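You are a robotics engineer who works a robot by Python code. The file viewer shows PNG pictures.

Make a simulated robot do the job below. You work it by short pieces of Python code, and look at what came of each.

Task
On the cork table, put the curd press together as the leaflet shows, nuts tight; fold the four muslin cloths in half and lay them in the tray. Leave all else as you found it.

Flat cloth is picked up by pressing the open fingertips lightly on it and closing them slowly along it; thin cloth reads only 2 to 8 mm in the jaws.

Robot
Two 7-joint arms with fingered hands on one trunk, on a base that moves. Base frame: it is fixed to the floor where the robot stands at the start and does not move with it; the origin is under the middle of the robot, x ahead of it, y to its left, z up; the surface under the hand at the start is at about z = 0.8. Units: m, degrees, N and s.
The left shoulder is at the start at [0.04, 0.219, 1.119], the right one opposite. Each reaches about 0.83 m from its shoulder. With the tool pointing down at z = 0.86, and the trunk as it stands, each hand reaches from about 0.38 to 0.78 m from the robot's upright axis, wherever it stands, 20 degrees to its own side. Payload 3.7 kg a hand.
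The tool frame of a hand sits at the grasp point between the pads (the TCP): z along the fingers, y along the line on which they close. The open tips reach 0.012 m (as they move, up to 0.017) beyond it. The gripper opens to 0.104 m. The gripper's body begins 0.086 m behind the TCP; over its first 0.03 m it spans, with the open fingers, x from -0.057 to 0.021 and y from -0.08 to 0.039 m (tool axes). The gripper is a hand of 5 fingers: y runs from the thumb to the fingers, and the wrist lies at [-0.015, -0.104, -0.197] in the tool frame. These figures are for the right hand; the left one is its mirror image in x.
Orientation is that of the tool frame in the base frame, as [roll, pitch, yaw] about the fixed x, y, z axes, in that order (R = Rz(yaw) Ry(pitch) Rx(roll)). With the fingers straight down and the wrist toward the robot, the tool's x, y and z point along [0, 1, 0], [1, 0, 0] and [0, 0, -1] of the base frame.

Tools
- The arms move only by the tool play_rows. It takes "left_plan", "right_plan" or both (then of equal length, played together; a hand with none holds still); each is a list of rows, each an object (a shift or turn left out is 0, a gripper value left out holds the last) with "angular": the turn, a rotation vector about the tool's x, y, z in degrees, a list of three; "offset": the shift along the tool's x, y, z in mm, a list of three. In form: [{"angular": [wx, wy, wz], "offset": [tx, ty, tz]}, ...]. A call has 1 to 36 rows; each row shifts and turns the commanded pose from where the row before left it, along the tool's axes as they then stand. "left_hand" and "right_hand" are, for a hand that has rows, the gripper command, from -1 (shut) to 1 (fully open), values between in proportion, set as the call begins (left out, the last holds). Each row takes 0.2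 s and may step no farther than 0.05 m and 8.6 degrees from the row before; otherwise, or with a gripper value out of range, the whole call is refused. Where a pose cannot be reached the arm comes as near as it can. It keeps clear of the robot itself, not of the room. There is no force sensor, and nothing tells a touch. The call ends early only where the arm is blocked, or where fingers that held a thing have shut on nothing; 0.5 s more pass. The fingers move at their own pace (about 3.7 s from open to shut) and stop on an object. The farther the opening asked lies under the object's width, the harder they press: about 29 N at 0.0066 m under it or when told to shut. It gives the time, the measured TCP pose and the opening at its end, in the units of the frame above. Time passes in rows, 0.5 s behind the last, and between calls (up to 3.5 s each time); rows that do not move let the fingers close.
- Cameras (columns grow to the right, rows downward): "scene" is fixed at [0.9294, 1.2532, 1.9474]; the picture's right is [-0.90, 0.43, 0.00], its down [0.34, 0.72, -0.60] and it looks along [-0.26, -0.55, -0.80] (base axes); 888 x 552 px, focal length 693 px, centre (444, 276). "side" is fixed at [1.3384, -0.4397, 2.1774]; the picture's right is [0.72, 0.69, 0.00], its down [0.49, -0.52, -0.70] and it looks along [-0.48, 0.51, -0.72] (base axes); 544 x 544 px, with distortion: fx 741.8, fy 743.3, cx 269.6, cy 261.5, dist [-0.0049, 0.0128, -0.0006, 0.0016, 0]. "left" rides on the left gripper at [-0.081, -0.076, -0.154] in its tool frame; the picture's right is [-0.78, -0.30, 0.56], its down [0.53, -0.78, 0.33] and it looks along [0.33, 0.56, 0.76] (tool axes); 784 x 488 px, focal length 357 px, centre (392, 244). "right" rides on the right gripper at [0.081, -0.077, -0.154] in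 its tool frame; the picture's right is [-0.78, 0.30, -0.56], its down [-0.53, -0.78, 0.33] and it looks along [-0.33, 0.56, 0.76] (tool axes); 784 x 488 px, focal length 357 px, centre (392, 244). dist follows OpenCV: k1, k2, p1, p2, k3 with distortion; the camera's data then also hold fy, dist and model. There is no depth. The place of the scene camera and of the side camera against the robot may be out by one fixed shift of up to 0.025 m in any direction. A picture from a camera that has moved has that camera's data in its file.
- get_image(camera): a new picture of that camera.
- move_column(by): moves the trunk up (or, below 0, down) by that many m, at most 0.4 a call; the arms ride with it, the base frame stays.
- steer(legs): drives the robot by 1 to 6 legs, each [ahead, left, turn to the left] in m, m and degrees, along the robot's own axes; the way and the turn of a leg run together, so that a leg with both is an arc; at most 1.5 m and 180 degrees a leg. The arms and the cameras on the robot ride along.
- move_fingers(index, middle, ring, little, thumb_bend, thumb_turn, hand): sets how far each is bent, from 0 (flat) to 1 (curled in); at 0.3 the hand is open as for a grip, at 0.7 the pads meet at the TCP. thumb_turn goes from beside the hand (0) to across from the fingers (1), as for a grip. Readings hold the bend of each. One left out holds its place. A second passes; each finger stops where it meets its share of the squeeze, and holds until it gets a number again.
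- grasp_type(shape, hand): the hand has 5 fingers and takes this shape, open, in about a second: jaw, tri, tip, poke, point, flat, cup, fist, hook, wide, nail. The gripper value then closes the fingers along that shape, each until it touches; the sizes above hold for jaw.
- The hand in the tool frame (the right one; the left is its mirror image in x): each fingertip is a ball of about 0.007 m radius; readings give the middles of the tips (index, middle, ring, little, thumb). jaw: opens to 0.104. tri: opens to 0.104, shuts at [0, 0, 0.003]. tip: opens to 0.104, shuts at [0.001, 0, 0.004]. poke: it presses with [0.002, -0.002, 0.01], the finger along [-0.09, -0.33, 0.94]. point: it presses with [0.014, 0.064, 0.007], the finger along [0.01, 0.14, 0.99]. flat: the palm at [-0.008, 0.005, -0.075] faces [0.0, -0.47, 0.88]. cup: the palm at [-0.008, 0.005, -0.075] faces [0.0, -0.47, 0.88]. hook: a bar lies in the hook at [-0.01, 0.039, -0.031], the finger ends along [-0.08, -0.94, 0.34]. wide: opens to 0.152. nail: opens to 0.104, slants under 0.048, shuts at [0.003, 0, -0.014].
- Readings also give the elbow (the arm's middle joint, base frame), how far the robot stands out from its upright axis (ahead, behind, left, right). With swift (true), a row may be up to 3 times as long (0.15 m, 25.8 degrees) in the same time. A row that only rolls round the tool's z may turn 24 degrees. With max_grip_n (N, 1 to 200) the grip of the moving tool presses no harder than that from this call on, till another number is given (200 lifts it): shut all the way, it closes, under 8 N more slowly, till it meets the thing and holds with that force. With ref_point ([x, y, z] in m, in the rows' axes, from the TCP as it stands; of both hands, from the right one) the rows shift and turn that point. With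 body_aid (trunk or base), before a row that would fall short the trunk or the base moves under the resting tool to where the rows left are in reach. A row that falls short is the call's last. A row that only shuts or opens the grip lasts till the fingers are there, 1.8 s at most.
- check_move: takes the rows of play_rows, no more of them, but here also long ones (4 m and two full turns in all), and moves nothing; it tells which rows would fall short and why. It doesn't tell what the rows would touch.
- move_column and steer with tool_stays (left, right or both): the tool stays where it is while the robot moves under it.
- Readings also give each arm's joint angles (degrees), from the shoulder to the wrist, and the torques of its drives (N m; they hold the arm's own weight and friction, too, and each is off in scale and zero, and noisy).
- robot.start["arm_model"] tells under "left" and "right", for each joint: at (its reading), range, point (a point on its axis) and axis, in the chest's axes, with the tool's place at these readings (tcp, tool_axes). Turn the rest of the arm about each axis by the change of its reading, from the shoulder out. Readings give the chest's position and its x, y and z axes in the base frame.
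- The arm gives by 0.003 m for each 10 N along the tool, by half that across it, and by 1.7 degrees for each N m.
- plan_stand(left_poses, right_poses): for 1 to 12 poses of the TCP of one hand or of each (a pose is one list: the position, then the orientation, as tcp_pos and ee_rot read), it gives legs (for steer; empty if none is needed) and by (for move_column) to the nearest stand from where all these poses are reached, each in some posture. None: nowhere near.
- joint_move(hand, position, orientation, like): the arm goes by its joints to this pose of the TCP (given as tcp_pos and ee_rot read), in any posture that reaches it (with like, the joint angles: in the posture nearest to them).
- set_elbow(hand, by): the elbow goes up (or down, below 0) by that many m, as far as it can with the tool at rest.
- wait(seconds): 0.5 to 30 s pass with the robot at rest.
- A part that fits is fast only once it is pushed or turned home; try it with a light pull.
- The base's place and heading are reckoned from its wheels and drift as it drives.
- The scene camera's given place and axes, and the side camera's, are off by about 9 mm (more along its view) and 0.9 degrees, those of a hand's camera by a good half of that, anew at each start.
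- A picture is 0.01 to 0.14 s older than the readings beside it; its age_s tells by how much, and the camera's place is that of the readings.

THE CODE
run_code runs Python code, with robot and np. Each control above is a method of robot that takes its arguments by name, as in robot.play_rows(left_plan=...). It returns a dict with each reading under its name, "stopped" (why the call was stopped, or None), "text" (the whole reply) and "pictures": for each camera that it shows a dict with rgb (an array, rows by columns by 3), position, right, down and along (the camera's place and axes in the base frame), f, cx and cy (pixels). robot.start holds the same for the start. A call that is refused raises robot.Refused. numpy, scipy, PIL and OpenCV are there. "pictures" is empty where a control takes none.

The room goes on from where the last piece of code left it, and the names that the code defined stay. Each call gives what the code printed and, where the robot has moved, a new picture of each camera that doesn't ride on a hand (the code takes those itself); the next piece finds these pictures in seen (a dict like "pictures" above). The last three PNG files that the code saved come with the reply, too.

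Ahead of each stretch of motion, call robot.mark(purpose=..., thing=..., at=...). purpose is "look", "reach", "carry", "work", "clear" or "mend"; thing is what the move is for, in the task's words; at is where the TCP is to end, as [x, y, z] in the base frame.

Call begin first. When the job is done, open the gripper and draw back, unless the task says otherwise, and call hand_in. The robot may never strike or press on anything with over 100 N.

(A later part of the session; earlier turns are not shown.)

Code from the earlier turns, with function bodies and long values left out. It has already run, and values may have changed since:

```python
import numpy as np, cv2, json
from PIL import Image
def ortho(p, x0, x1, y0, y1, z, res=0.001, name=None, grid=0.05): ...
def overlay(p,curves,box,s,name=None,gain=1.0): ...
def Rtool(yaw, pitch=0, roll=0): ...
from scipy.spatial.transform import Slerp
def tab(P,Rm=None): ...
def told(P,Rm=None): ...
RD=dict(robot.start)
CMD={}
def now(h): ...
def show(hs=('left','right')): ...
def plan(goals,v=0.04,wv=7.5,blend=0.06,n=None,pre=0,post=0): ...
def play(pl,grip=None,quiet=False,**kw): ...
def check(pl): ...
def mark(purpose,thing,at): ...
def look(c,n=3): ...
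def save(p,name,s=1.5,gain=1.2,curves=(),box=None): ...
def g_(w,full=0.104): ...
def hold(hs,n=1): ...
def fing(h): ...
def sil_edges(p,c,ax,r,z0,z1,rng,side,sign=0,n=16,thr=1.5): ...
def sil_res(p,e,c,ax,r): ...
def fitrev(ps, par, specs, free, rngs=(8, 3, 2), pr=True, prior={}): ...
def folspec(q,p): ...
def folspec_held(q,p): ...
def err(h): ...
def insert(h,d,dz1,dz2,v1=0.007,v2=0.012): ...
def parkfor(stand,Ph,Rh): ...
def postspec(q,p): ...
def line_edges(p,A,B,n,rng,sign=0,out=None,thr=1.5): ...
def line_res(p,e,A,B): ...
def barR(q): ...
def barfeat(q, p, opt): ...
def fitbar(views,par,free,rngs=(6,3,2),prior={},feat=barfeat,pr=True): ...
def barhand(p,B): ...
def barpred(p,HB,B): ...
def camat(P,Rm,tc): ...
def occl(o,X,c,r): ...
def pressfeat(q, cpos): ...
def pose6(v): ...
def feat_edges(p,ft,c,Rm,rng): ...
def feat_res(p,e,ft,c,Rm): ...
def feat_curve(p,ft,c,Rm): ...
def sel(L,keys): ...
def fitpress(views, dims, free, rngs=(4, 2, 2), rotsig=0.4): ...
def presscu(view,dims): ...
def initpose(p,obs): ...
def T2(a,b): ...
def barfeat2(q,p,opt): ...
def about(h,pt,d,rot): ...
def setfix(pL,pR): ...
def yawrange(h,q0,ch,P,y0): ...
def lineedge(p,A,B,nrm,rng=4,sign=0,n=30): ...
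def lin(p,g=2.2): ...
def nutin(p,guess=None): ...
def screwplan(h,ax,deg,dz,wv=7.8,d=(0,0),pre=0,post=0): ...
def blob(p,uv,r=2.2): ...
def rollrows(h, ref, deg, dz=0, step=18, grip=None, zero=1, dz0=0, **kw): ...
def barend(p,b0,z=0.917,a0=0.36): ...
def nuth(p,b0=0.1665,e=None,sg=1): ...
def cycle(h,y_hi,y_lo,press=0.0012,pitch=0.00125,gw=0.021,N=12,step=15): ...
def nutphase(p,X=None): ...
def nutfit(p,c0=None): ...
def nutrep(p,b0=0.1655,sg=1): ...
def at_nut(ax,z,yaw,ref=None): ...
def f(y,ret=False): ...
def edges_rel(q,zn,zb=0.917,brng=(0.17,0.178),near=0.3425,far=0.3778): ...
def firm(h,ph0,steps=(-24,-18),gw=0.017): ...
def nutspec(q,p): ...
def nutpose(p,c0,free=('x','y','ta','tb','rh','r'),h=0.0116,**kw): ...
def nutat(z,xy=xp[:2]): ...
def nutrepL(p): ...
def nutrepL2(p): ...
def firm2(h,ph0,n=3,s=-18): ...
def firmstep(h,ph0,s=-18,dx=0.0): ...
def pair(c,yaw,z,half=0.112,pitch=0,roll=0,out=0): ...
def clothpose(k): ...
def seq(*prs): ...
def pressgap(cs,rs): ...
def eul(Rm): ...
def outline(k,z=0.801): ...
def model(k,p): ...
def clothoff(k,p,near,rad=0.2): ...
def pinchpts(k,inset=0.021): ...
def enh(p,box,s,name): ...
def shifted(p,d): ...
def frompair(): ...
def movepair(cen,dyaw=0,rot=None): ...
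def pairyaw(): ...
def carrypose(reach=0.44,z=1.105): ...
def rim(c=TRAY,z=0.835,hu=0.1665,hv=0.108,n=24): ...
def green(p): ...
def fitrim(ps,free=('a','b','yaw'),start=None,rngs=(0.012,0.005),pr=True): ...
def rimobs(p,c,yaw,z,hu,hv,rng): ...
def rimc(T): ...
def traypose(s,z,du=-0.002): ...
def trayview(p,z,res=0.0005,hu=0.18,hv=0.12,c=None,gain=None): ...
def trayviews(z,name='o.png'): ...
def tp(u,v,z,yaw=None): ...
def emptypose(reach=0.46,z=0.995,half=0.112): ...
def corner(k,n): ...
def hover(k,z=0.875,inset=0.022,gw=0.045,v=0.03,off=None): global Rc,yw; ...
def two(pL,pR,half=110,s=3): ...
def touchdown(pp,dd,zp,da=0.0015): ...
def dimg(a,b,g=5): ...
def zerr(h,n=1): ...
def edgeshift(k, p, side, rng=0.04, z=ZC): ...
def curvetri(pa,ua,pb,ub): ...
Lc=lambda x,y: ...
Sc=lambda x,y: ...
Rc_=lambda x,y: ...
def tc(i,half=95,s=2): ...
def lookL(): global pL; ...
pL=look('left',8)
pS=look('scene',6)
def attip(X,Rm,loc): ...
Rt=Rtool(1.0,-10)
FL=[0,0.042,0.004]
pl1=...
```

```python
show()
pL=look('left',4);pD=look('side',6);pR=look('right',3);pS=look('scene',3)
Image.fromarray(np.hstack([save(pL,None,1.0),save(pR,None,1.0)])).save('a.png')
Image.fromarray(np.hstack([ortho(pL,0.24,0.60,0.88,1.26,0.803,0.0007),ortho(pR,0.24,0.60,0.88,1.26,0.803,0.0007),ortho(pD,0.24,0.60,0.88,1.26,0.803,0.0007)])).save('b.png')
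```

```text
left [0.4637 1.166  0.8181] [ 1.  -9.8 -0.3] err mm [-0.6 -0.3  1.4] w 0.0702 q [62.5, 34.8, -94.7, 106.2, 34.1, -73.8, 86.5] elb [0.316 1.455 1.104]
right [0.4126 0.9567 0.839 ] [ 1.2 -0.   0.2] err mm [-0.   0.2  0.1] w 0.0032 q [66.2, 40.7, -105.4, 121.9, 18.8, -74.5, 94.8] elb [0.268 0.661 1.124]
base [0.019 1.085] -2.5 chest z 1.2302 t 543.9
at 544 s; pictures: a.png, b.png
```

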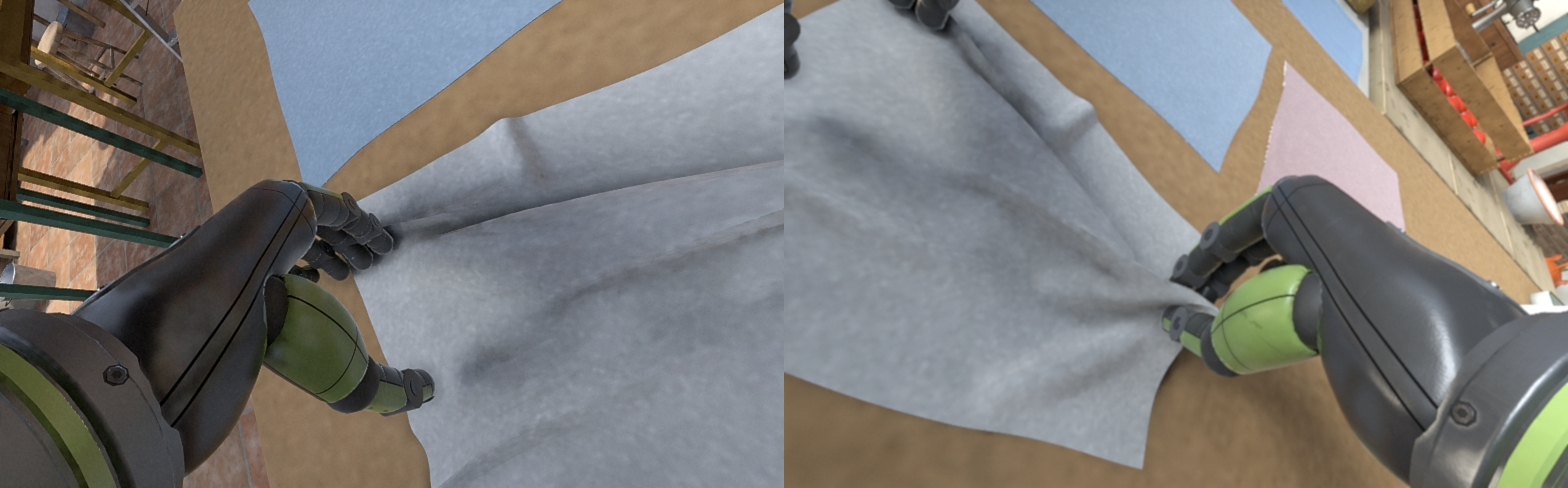

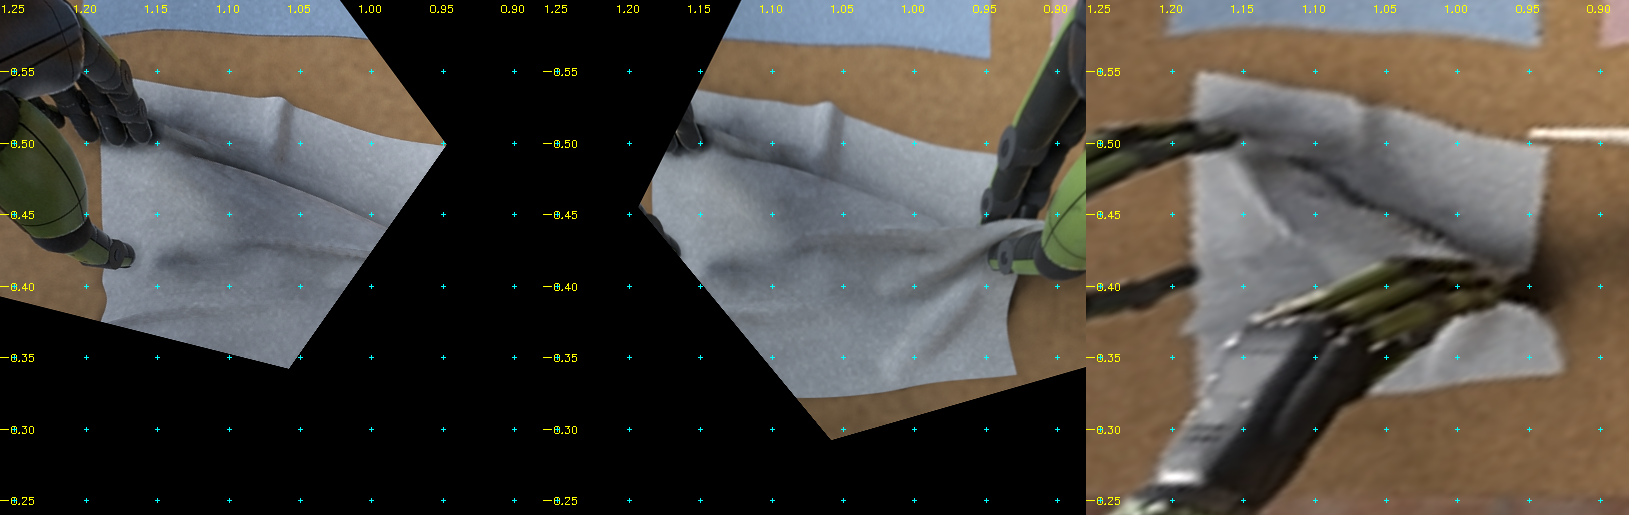

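```python
Rl=Rtool(1.0,2.0)
mark('reach','white muslin cloth',[0.425,1.165,0.8083])
pl1=plan({'left':[([0.462,1.166,0.831],Rtool(1.0,-7)),([0.425,1.165,0.831],Rl),([0.425,1.165,0.8083],Rl)]},v=0.009,wv=3.5,blend=0.008)
print(len(pl1['left']))
play(pl1,grip={'left':g_(0.056)},max_grip_n=14); fing('left'); lookL()
```

```text
10
left [0.4248 1.1643 0.8109] [0.8 1.8 0.1] err mm [-0.2 -0.7  2.6] w 0.0554 q [57.6, 35.8, -101.2, 116.9, 12.5, -81.2, 99.6] elb [0.301 1.46  1.083]
base [0.019 1.085] -2.5 chest z 1.2301 t 546.3
0.0554 [0.49, 0.48, 0.49, 0.49, 0.49, 1.0] [[-0.0057, 0.0351, 0.0045], [0.0104, 0.0362, 0.0041], [0.0287, 0.0346, -0.0003], [0.0428, 0.0369, -0.0118], [0.0011, -0.0358, 0.0025]]
at 546 s; pictures: scene, side, a.png
```

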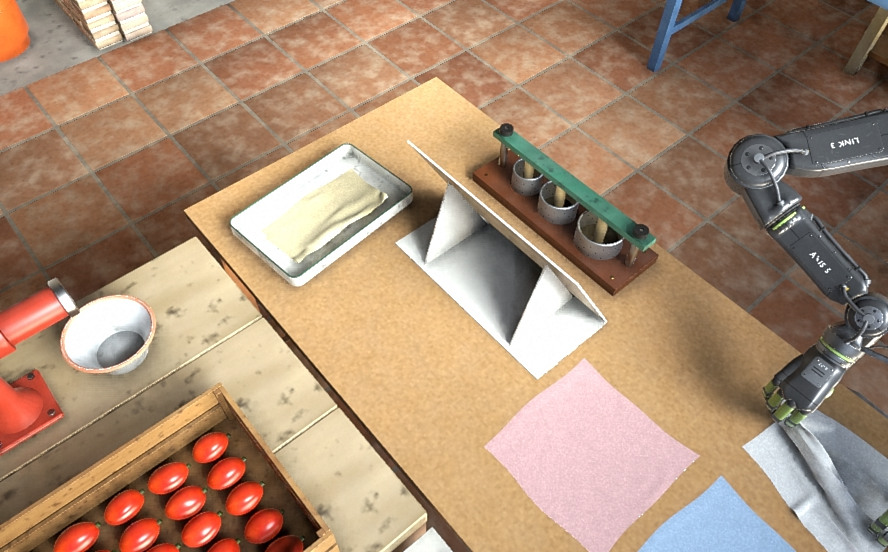

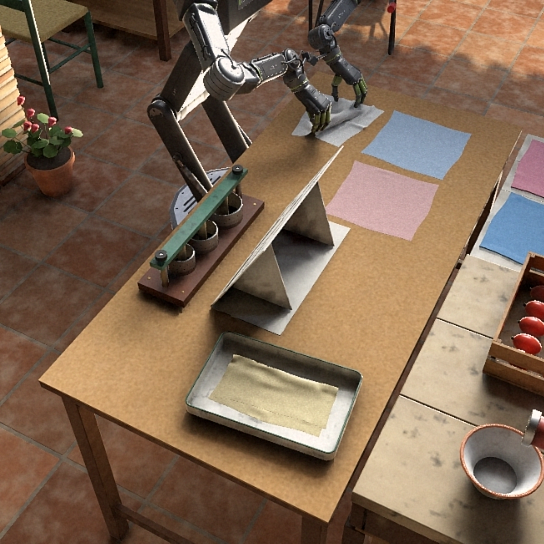

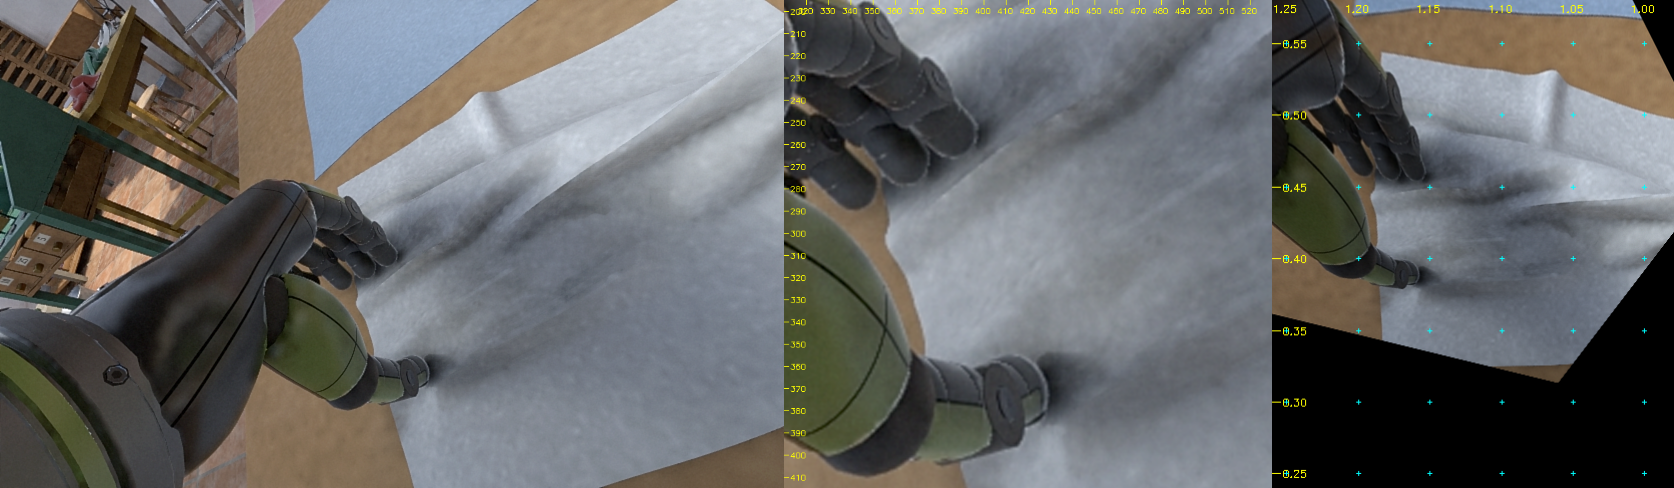

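```python
def lin(h,P1,R1,fr):
    P0,R0=tab(*CMD[h]); sl=Slerp([0,1],Rot.from_matrix([R0,R1])) if 'Rot' in globals() else None
    return [told(P0+(np.array(P1)-P0)*f,sl([f]).as_matrix()[0] if sl else R1) for f in fr]
from scipy.spatial.transform import Rotation as Rot
mark('work','white muslin cloth',[0.447,1.165,0.8092])
play({'left':lin('left',[0.447,1.165,0.8092],Rl,[0.2,0.33,0.46,0.59,0.72,0.85,0.95,1.0])},grip={'left':g_(0.012)},max_grip_n=20)
fing('left'); lookL()
```

```text
left [0.4466 1.1647 0.81  ] [0.8 1.9 0.2] err mm [-0.4 -0.3  0.8] w 0.0061 q [58.4, 35.3, -99.9, 113.3, 14.2, -78.4, 97.5] elb [0.305 1.458 1.086]
base [0.019 1.085] -2.5 chest z 1.2301 t 548.4
0.0061 [0.7, 0.71, 0.71, 0.71, 0.67, 1.0] [[-0.006, 0.0054, 0.0044], [0.0103, 0.0052, 0.0027], [0.0284, 0.0028, 0.0011], [0.0429, 0.0055, -0.0117], [-0.0005, -0.0033, -0.001]]
at 549 s; pictures: scene, side, a.png
```

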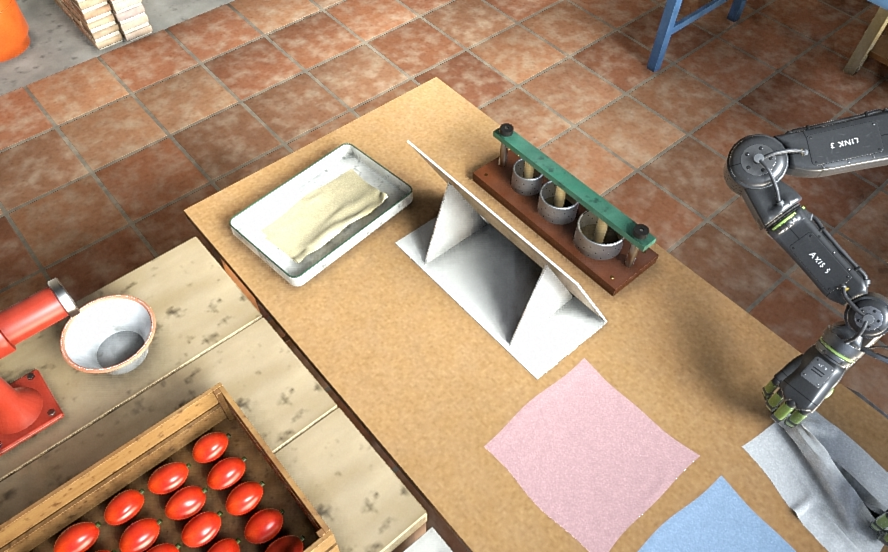

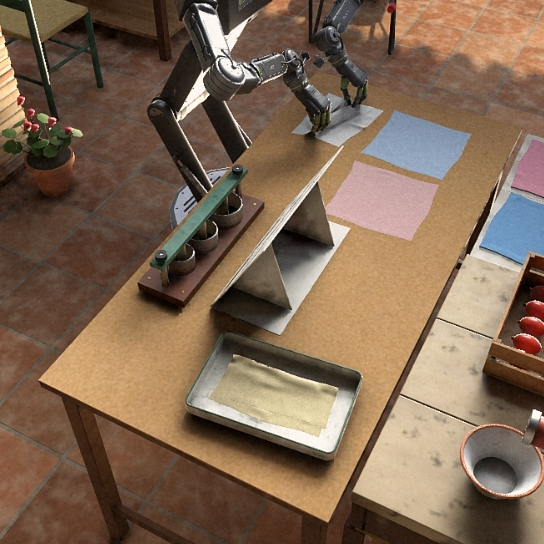

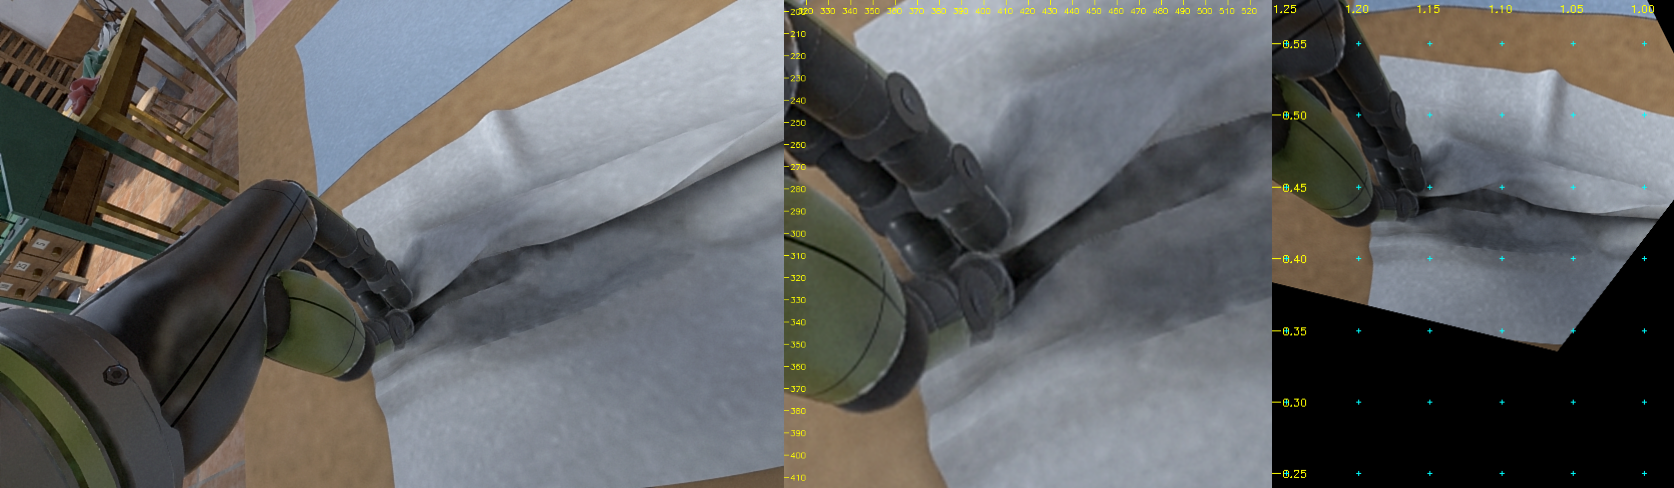

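```python
pL=look('left',8);pS=look('scene',6);pD=look('side',8);pR=look('right',4)
Image.fromarray(np.hstack([overlay(pL,[],(340,230,520,400),5,None,1.4),overlay(pS,[],(788,410,888,552),6,None,0.9)[:850]])).save('a.png')
Image.fromarray(np.hstack([ortho(pL,0.24,0.60,0.88,1.26,0.803,0.0007),ortho(pR,0.24,0.60,0.88,1.26,0.803,0.0007),ortho(pD,0.24,0.60,0.88,1.26,0.803,0.0007)])).save('b.png')
```

```text
at 549 s; pictures: a.png, b.png
```

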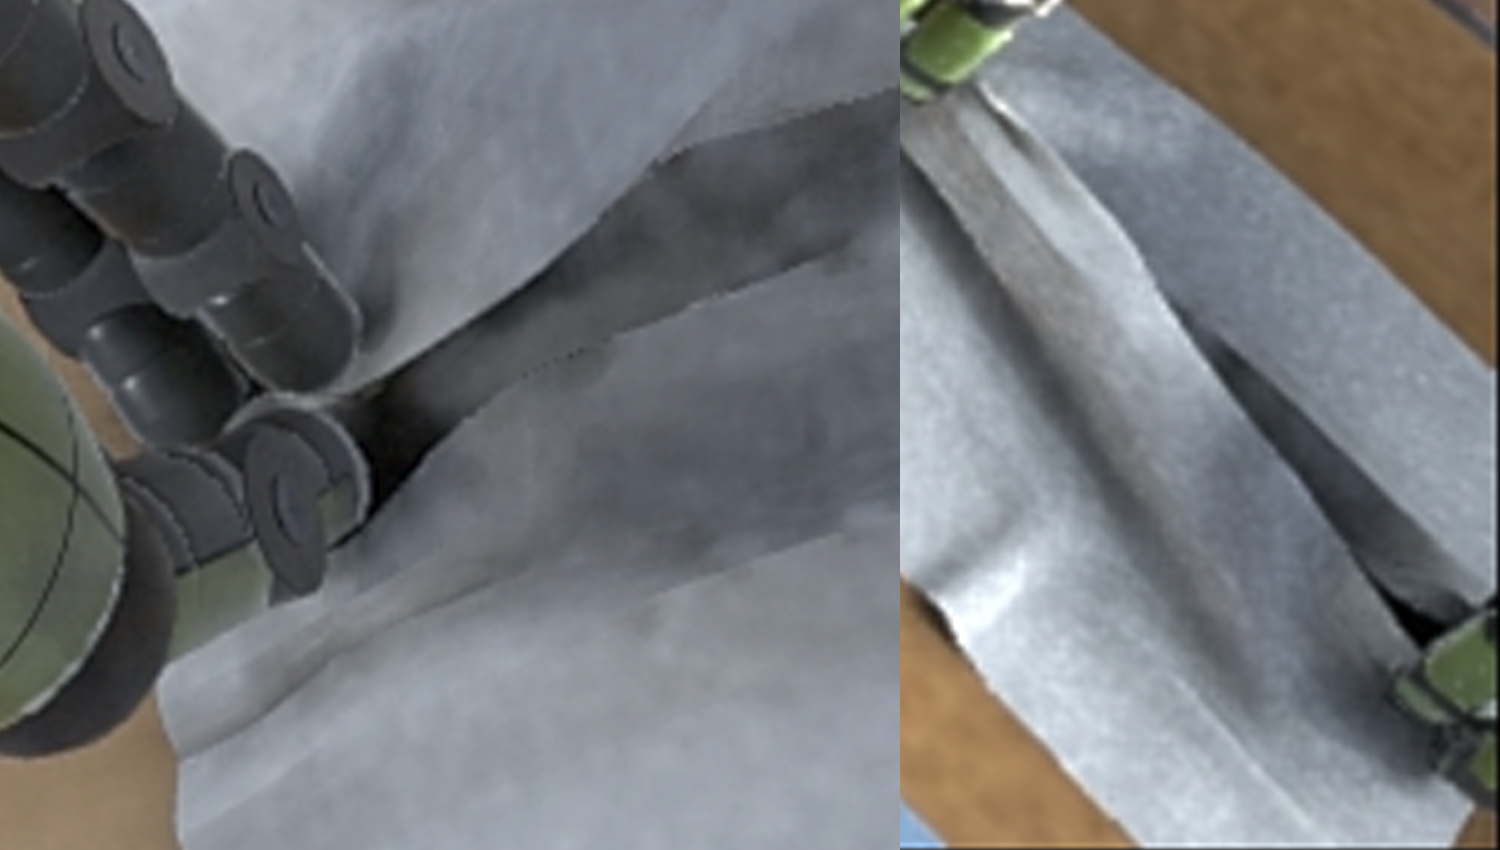

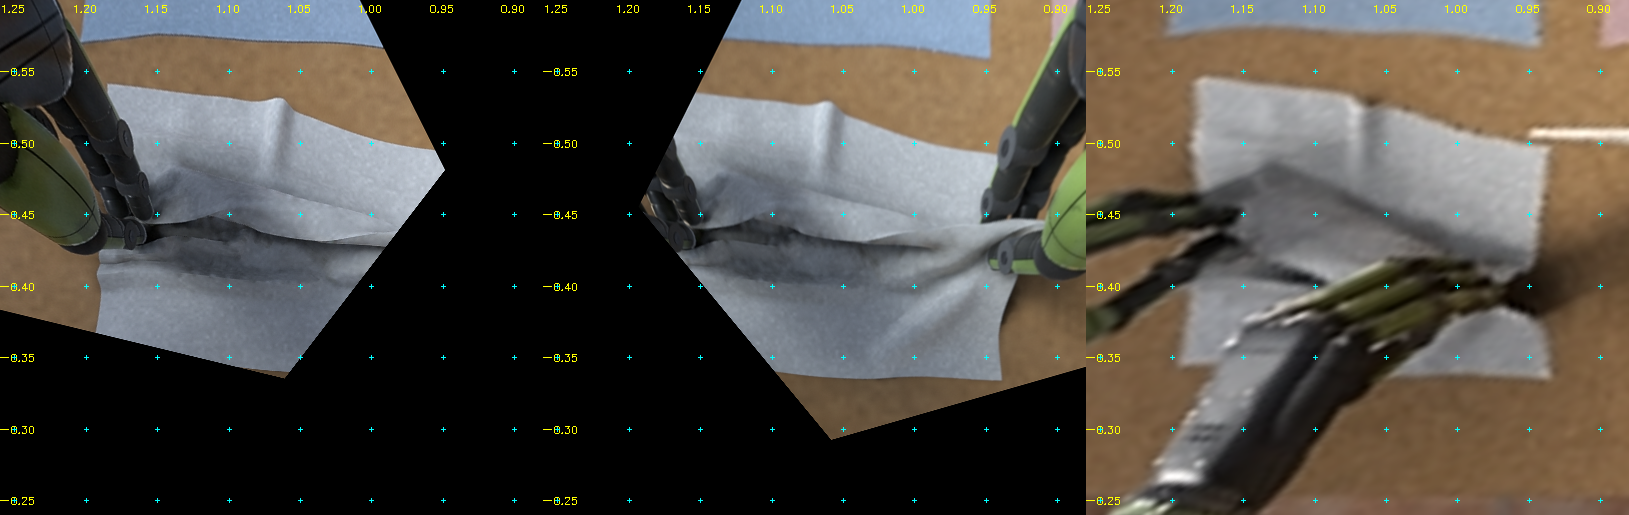

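```python
Rt=Rtool(1.0,5); TL=[0,-0.0535,0.0025]
mark('mend','white muslin cloth',attip([0.330,1.167,0.8049],Rt,TL)[0])
pl1=plan({'left':[([0.447,1.165,0.835],Rtool(1.0,3)),attip([0.385,1.167,0.83],Rt,TL),attip([0.385,1.167,0.8049],Rt,TL)]},v=0.005,wv=2.5,blend=0.006,pre=2)
print(len(pl1['left']),check(pl1)[:80])
play(pl1,grip={'left':g_(0.09)},max_grip_n=14); fing('left')
pl2=plan({'left':[attip([0.330,1.167,0.8049],Rt,TL)]},v=0.008); c_=check(pl2); print(c_[:80])
if abs(RD['left_grip_width']-0.09)<0.006 and 0.4<err('left')[2]<2.2 and 'every row' in c_: play(pl2)
fing('left'); lookL()
```

```text
16 every row is in reach
left fingertips at the last pose, as now bent (base frame)
left [0.438  1.1676 0.8131] [0.8 5.  0.1] err mm [-0.  -0.3  1. ] w 0.0893 q [57.1, 36.2, -101.1, 116.1, 8.9, -80.7, 99.8] elb [0.299 1.463 1.082]
base [0.019 1.085] -2.5 chest z 1.2304 t 553.2
0.0893 [0.35, 0.36, 0.35, 0.36, 0.36, 0.98] [[-0.0055, 0.0519, 0.004], [0.0117, 0.052, 0.0041], [0.0282, 0.0533, -0.0006], [0.0426, 0.0518, -0.017], [0.0007, -0.0536, 0.0028]]
every row is in reach
left fingertips at the last pose, as now bent (base frame)
left [0.3829 1.1677 0.8133] [0.8 4.8 0.1] err mm [-0.2 -0.2  1.2] w 0.0864 q [53.3, 36.7, -104.0, 124.1, 3.4, -88.4, 103.6] elb [0.287 1.465 1.068]
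base [0.019 1.085] -2.5 chest z 1.2306 t 555.4
0.0864 [0.35, 0.36, 0.35, 0.36, 0.38, 0.98] [[-0.0055, 0.0519, 0.004], [0.0117, 0.052, 0.0041], [0.0282, 0.0533, -0.0006], [0.0426, 0.0518, -0.017], [-0.0013, -0.053, 0.0019]]
at 555 s; pictures: scene, side, a.png
```

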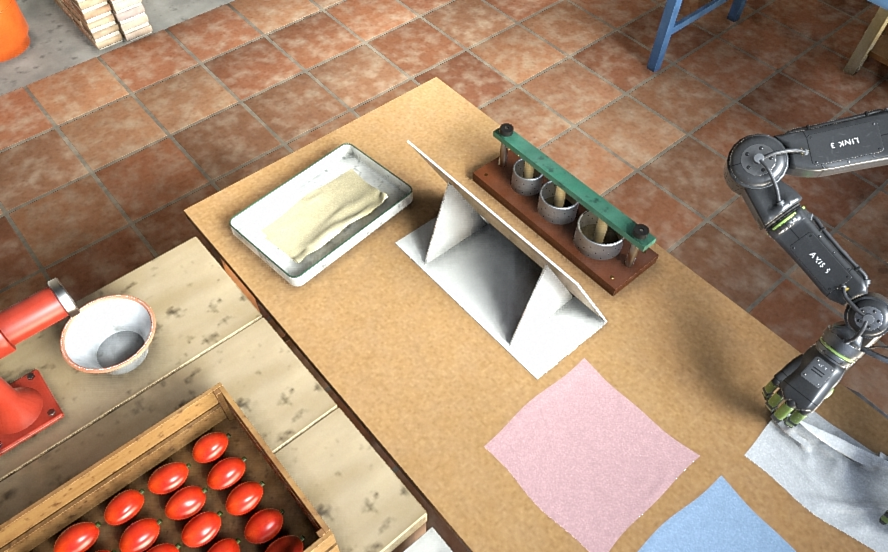

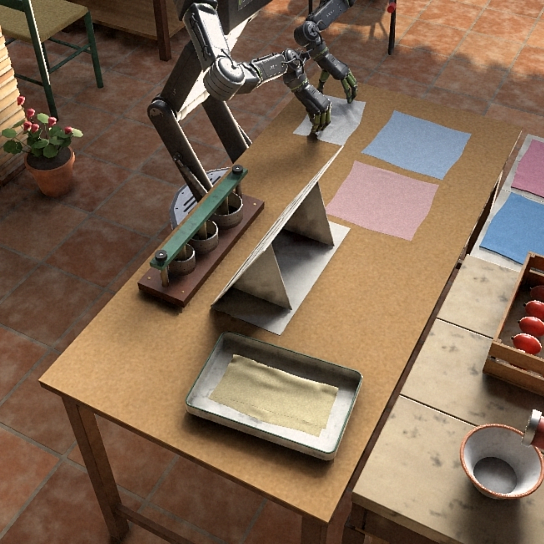

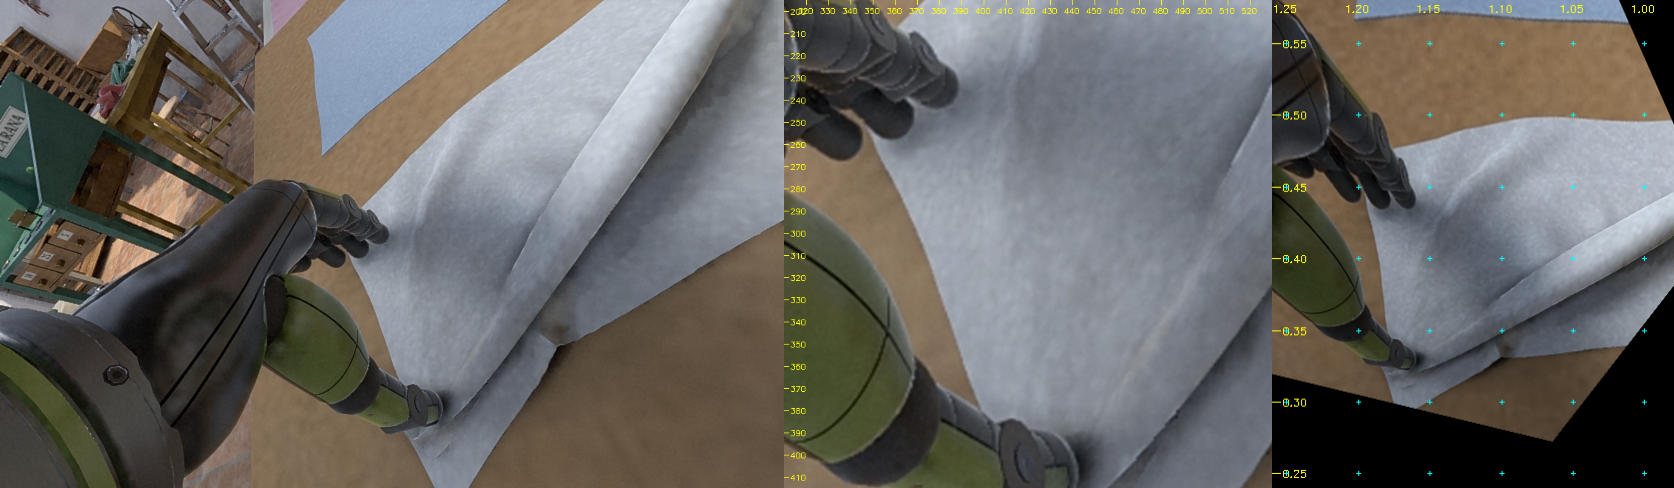

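```python
Rt=Rtool(1.0,-9); FL=[0,0.052,0.004]
mark('mend','white muslin cloth',attip([0.437,1.168,0.8054],Rt,FL)[0])
pl1=plan({'left':[([0.384,1.168,0.828],Rtool(1.0,0)),attip([0.437,1.168,0.8054],Rt,FL)]},v=0.005,wv=2.5,blend=0.006)
print(len(pl1['left']),check(pl1)[:80])
play(pl1); fing('left'); lookL()
```

```text
9 every row is in reach
left fingertips at the last pose, as now bent (base frame)
left [0.3863 1.1667 0.8185] [ 1.  -8.7 -0.2] err mm [ 0.1 -0.4  1. ] w 0.0925 q [58.1, 37.5, -98.0, 120.8, 25.1, -82.7, 96.3] elb [0.299 1.468 1.089]
base [0.019 1.085] -2.5 chest z 1.23 t 557.7
0.0925 [0.35, 0.36, 0.35, 0.36, 0.33, 0.98] [[-0.0055, 0.0519, 0.004], [0.0105, 0.0516, 0.0045], [0.0282, 0.0533, -0.0006], [0.0426, 0.0518, -0.017], [0.0002, -0.0525, 0.0032]]
at 558 s; pictures: scene, side, a.png
```

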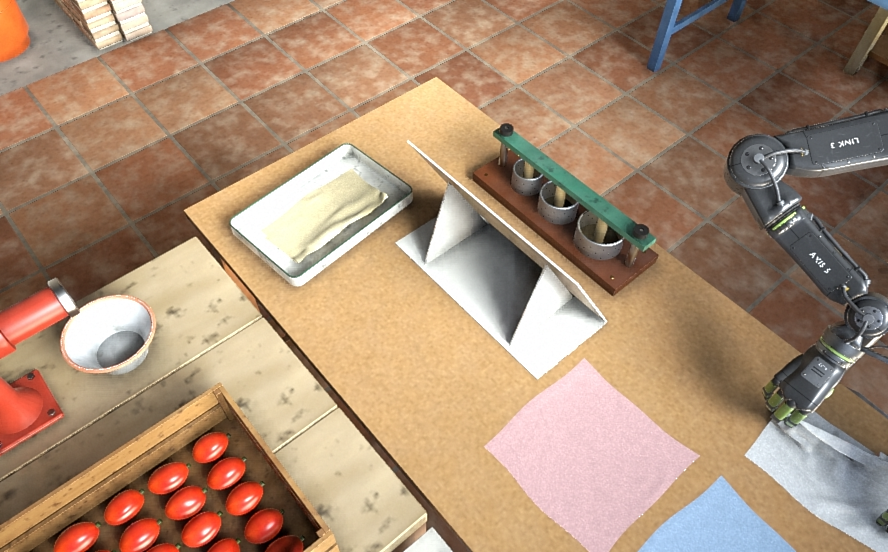

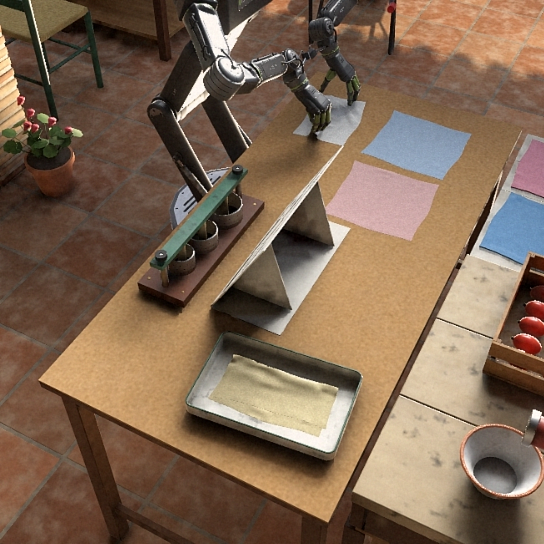

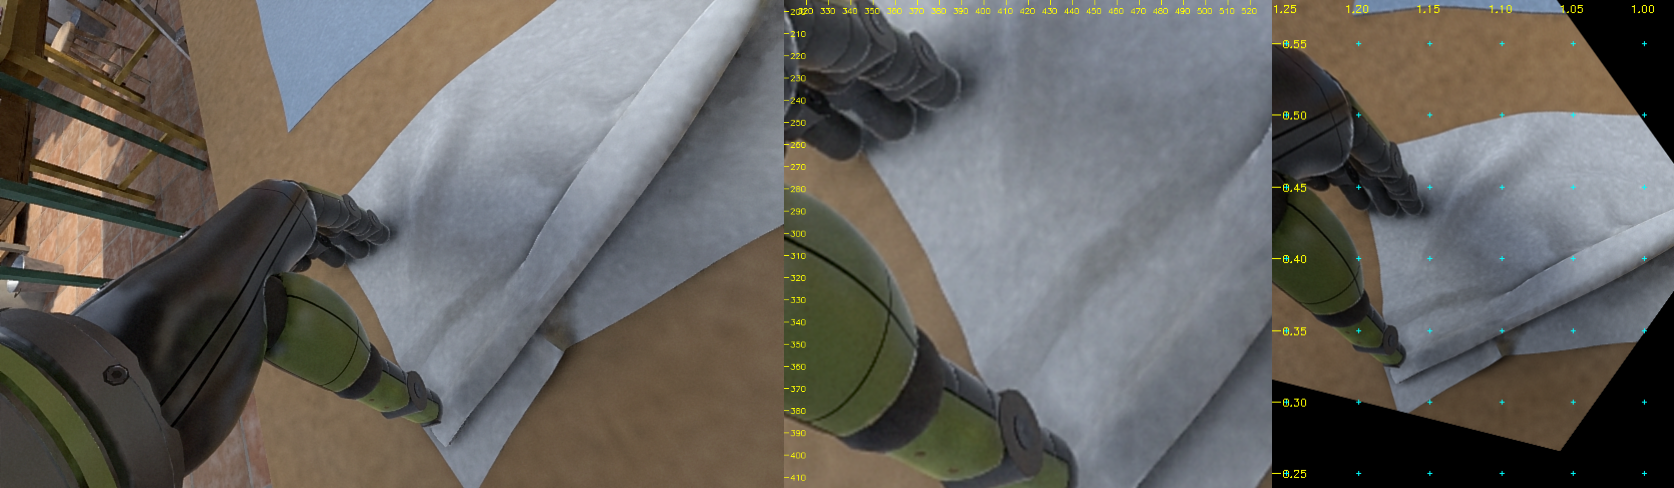

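```python
mark('mend','white muslin cloth',attip([0.505,1.170,0.8054],Rt,FL)[0])
play(plan({'left':[attip([0.505,1.170,0.8054],Rt,FL)]},v=0.008)); fing('left'); lookL()
pD=look('side',6);pR=look('right',3)
Image.fromarray(np.hstack([ortho(pL,0.24,0.60,0.88,1.26,0.803,0.0007),ortho(pR,0.24,0.60,0.88,1.26,0.803,0.0007),ortho(pD,0.24,0.60,0.88,1.26,0.803,0.0007)])).save('b.png')
```

```text
left [0.4537 1.1688 0.8192] [ 1.2 -8.5 -0.1] err mm [-0.6 -0.4  1.7] w 0.0932 q [61.9, 35.8, -95.5, 109.1, 31.4, -75.1, 88.7] elb [0.313 1.46  1.103]
base [0.019 1.085] -2.5 chest z 1.2303 t 560.5
0.0932 [0.35, 0.35, 0.35, 0.36, 0.33, 0.98] [[-0.0055, 0.0519, 0.004], [0.0102, 0.0522, 0.0035], [0.0282, 0.0533, -0.0006], [0.0426, 0.0518, -0.017], [0.0002, -0.0525, 0.0032]]
at 560 s; pictures: scene, side, a.png, b.png
```

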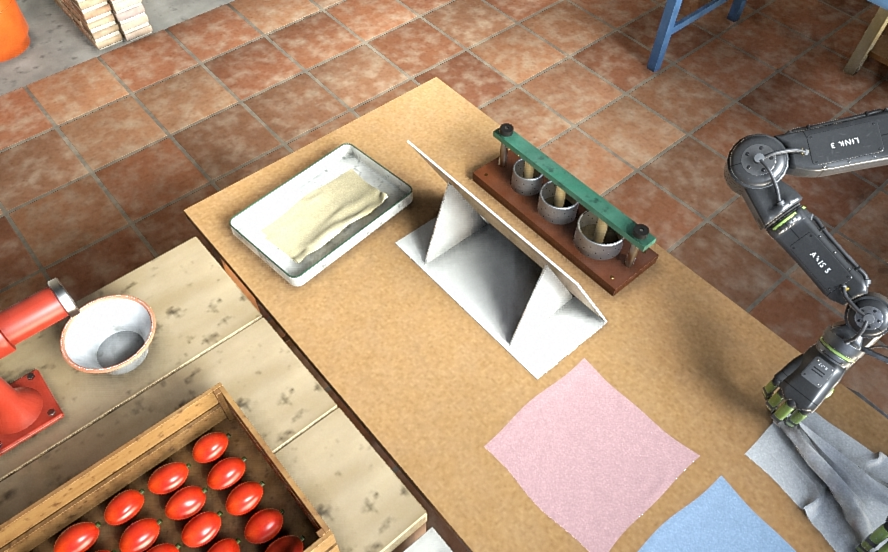

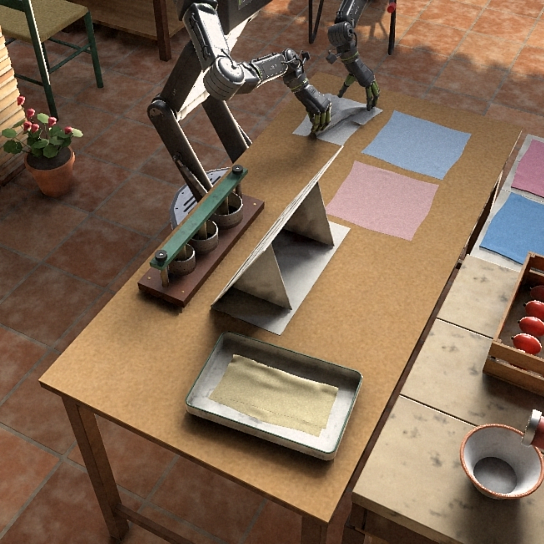

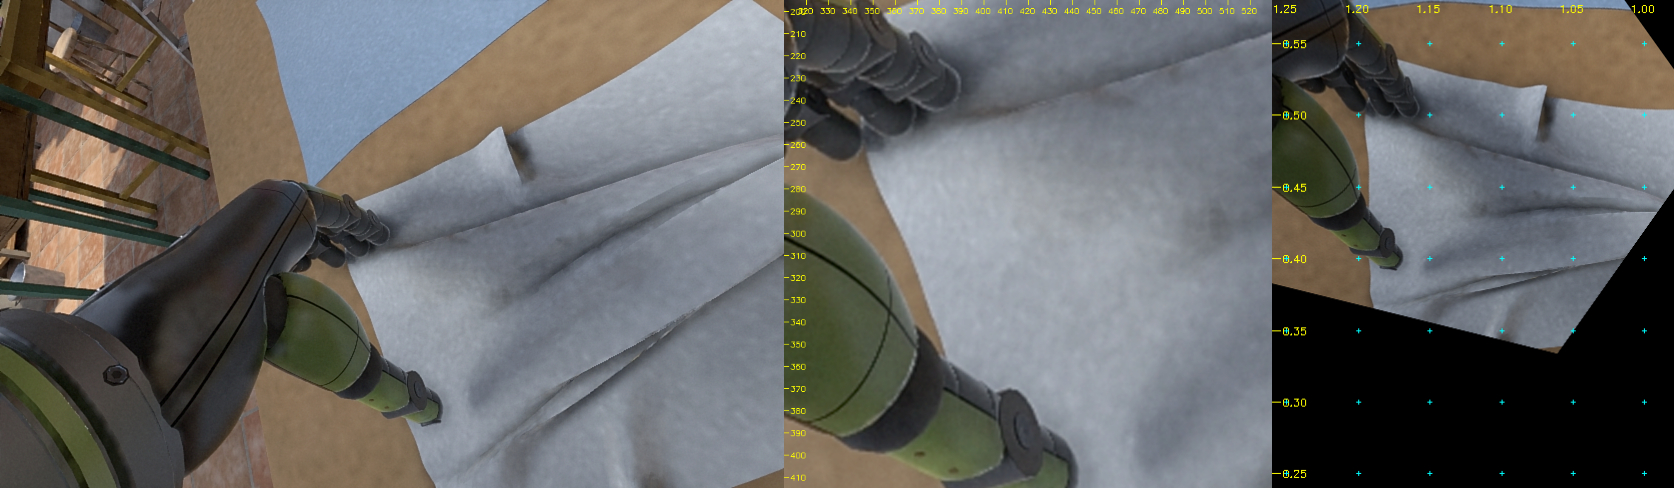

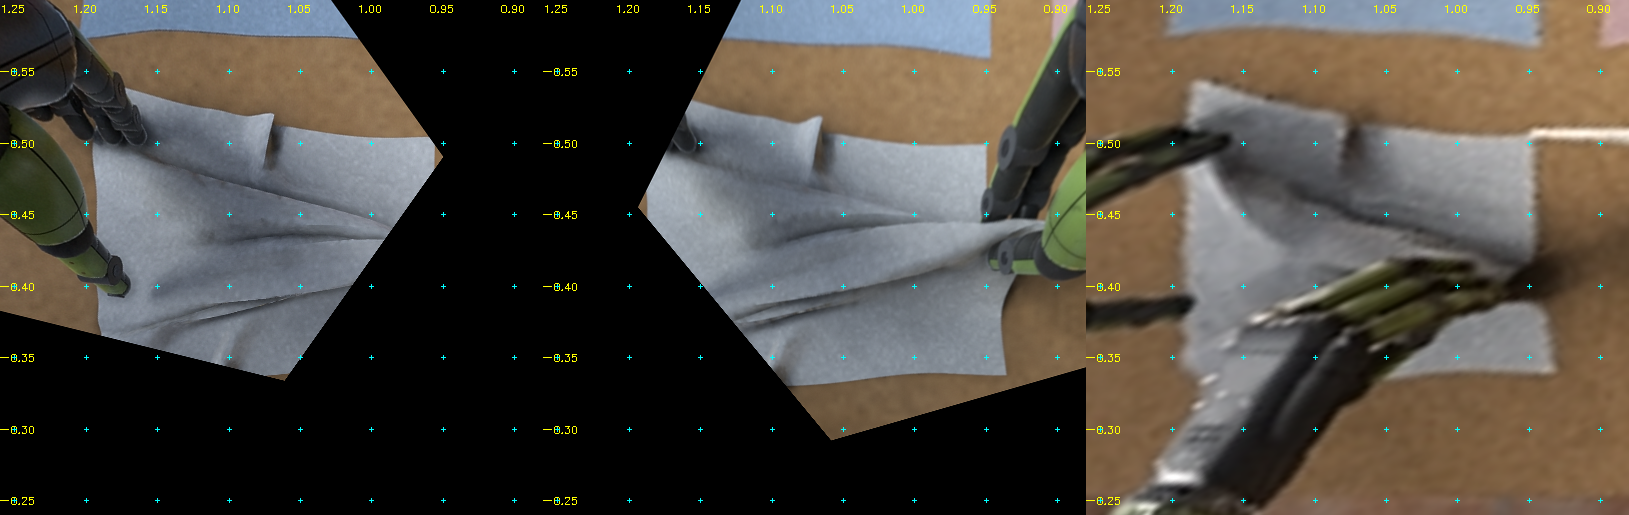

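```python
Rl=Rtool(1.0,5.0)
mark('reach','white muslin cloth',[0.4135,1.167,0.8107])
pl1=plan({'left':[([0.452,1.168,0.833],Rtool(1.0,-6)),([0.4135,1.167,0.833],Rl),([0.4135,1.167,0.8107],Rl)]},v=0.008,wv=3.5,blend=0.008)
print(len(pl1['left']))
play(pl1,grip={'left':g_(0.061)},max_grip_n=14); fing('left'); lookL()
def tipz(h):
    P,Rm=now(h); T=np.array(RD[h+'_fingertips']); X=P+T@Rm.T; print(h,'tips a',X[[0,1,4],0].round(4),'z',X[[0,1,2,4],2].round(4))
tipz('left')
```

```text
11
left [0.4128 1.1666 0.813 ] [0.9 4.8 0. ] err mm [-0.7 -0.4  2.3] w 0.0616 q [55.3, 36.5, -102.0, 119.9, 6.6, -84.2, 101.5] elb [0.293 1.465 1.075]
base [0.019 1.085] -2.5 chest z 1.2302 t 562.9
0.0616 [0.47, 0.47, 0.47, 0.48, 0.46, 0.99] [[-0.0056, 0.037, 0.0046], [0.011, 0.0372, 0.0035], [0.0276, 0.0381, -0.0001], [0.0418, 0.0358, -0.0109], [0.0003, -0.0392, 0.0029]]
left tips a [0.4502 0.45   0.374 ] z [0.8115 0.8126 0.8163 0.8068]
at 563 s; pictures: scene, side, a.png
```

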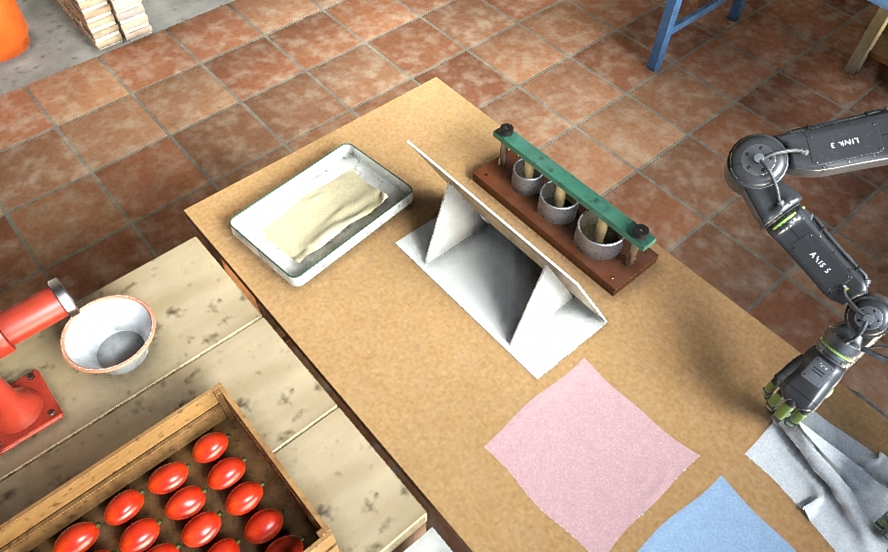

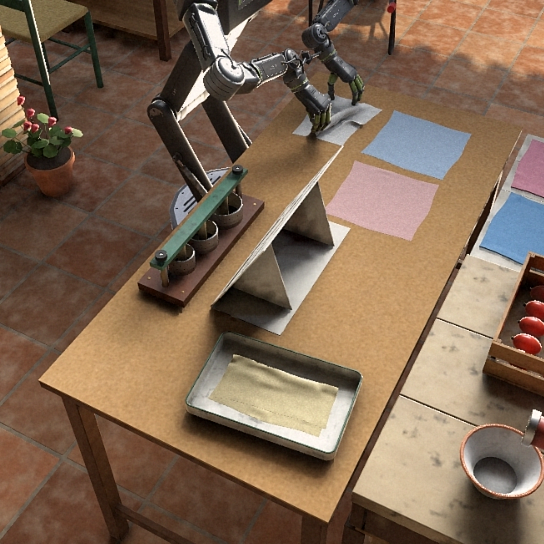

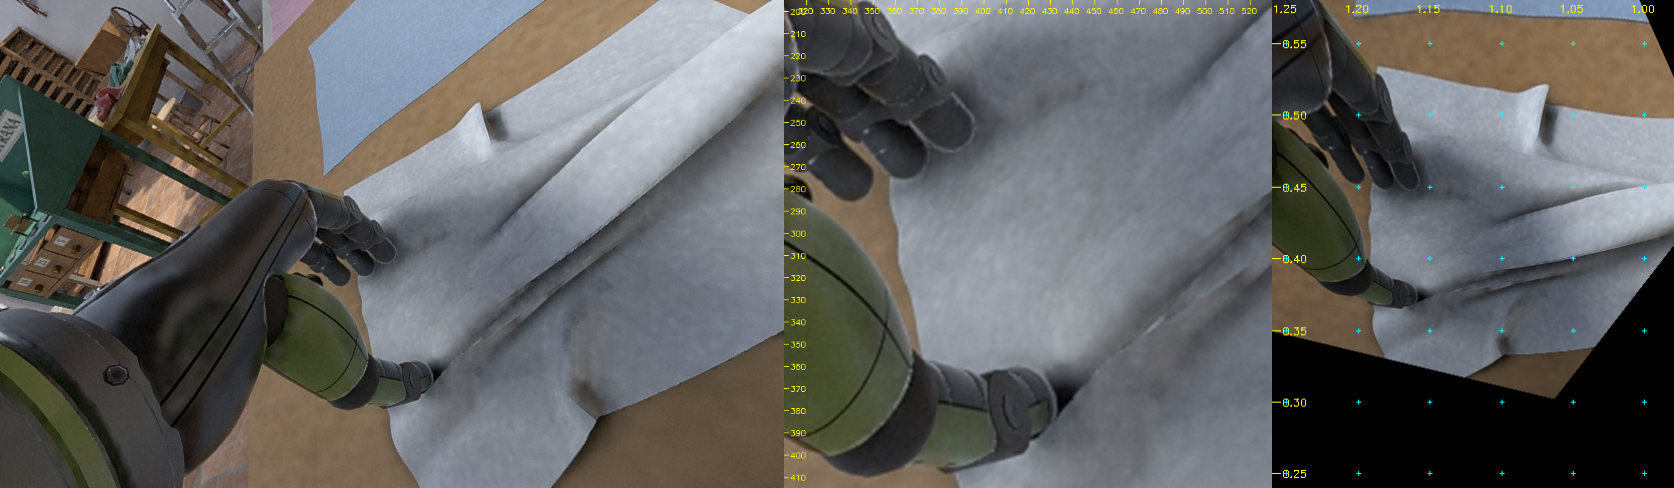

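```python
mark('work','white muslin cloth',[0.438,1.167,0.8085])
play({'left':lin('left',[0.4275,1.167,0.8099],Rl,[0.3,0.5,0.7,0.9,1.0])},grip={'left':g_(0.034)},max_grip_n=20)
fing('left'); tipz('left'); lookL()
```

```text
left [0.4269 1.1665 0.8113] [0.9 4.9 0. ] err mm [-0.6 -0.5  1.4] w 0.0328 q [55.8, 36.2, -101.1, 117.5, 7.6, -82.2, 100.4] elb [0.296 1.463 1.077]
base [0.019 1.085] -2.5 chest z 1.2302 t 564.4
0.0328 [0.57, 0.57, 0.57, 0.57, 0.58, 1.0] [[-0.0055, 0.0245, 0.0039], [0.0114, 0.0231, 0.004], [0.0284, 0.0245, -0.0005], [0.0428, 0.0262, -0.0119], [0.0001, -0.0215, 0.002]]
left tips a [0.4517 0.4501 0.4057] z [0.8095 0.8093 0.8139 0.8075]
at 564 s; pictures: scene, side, a.png
```

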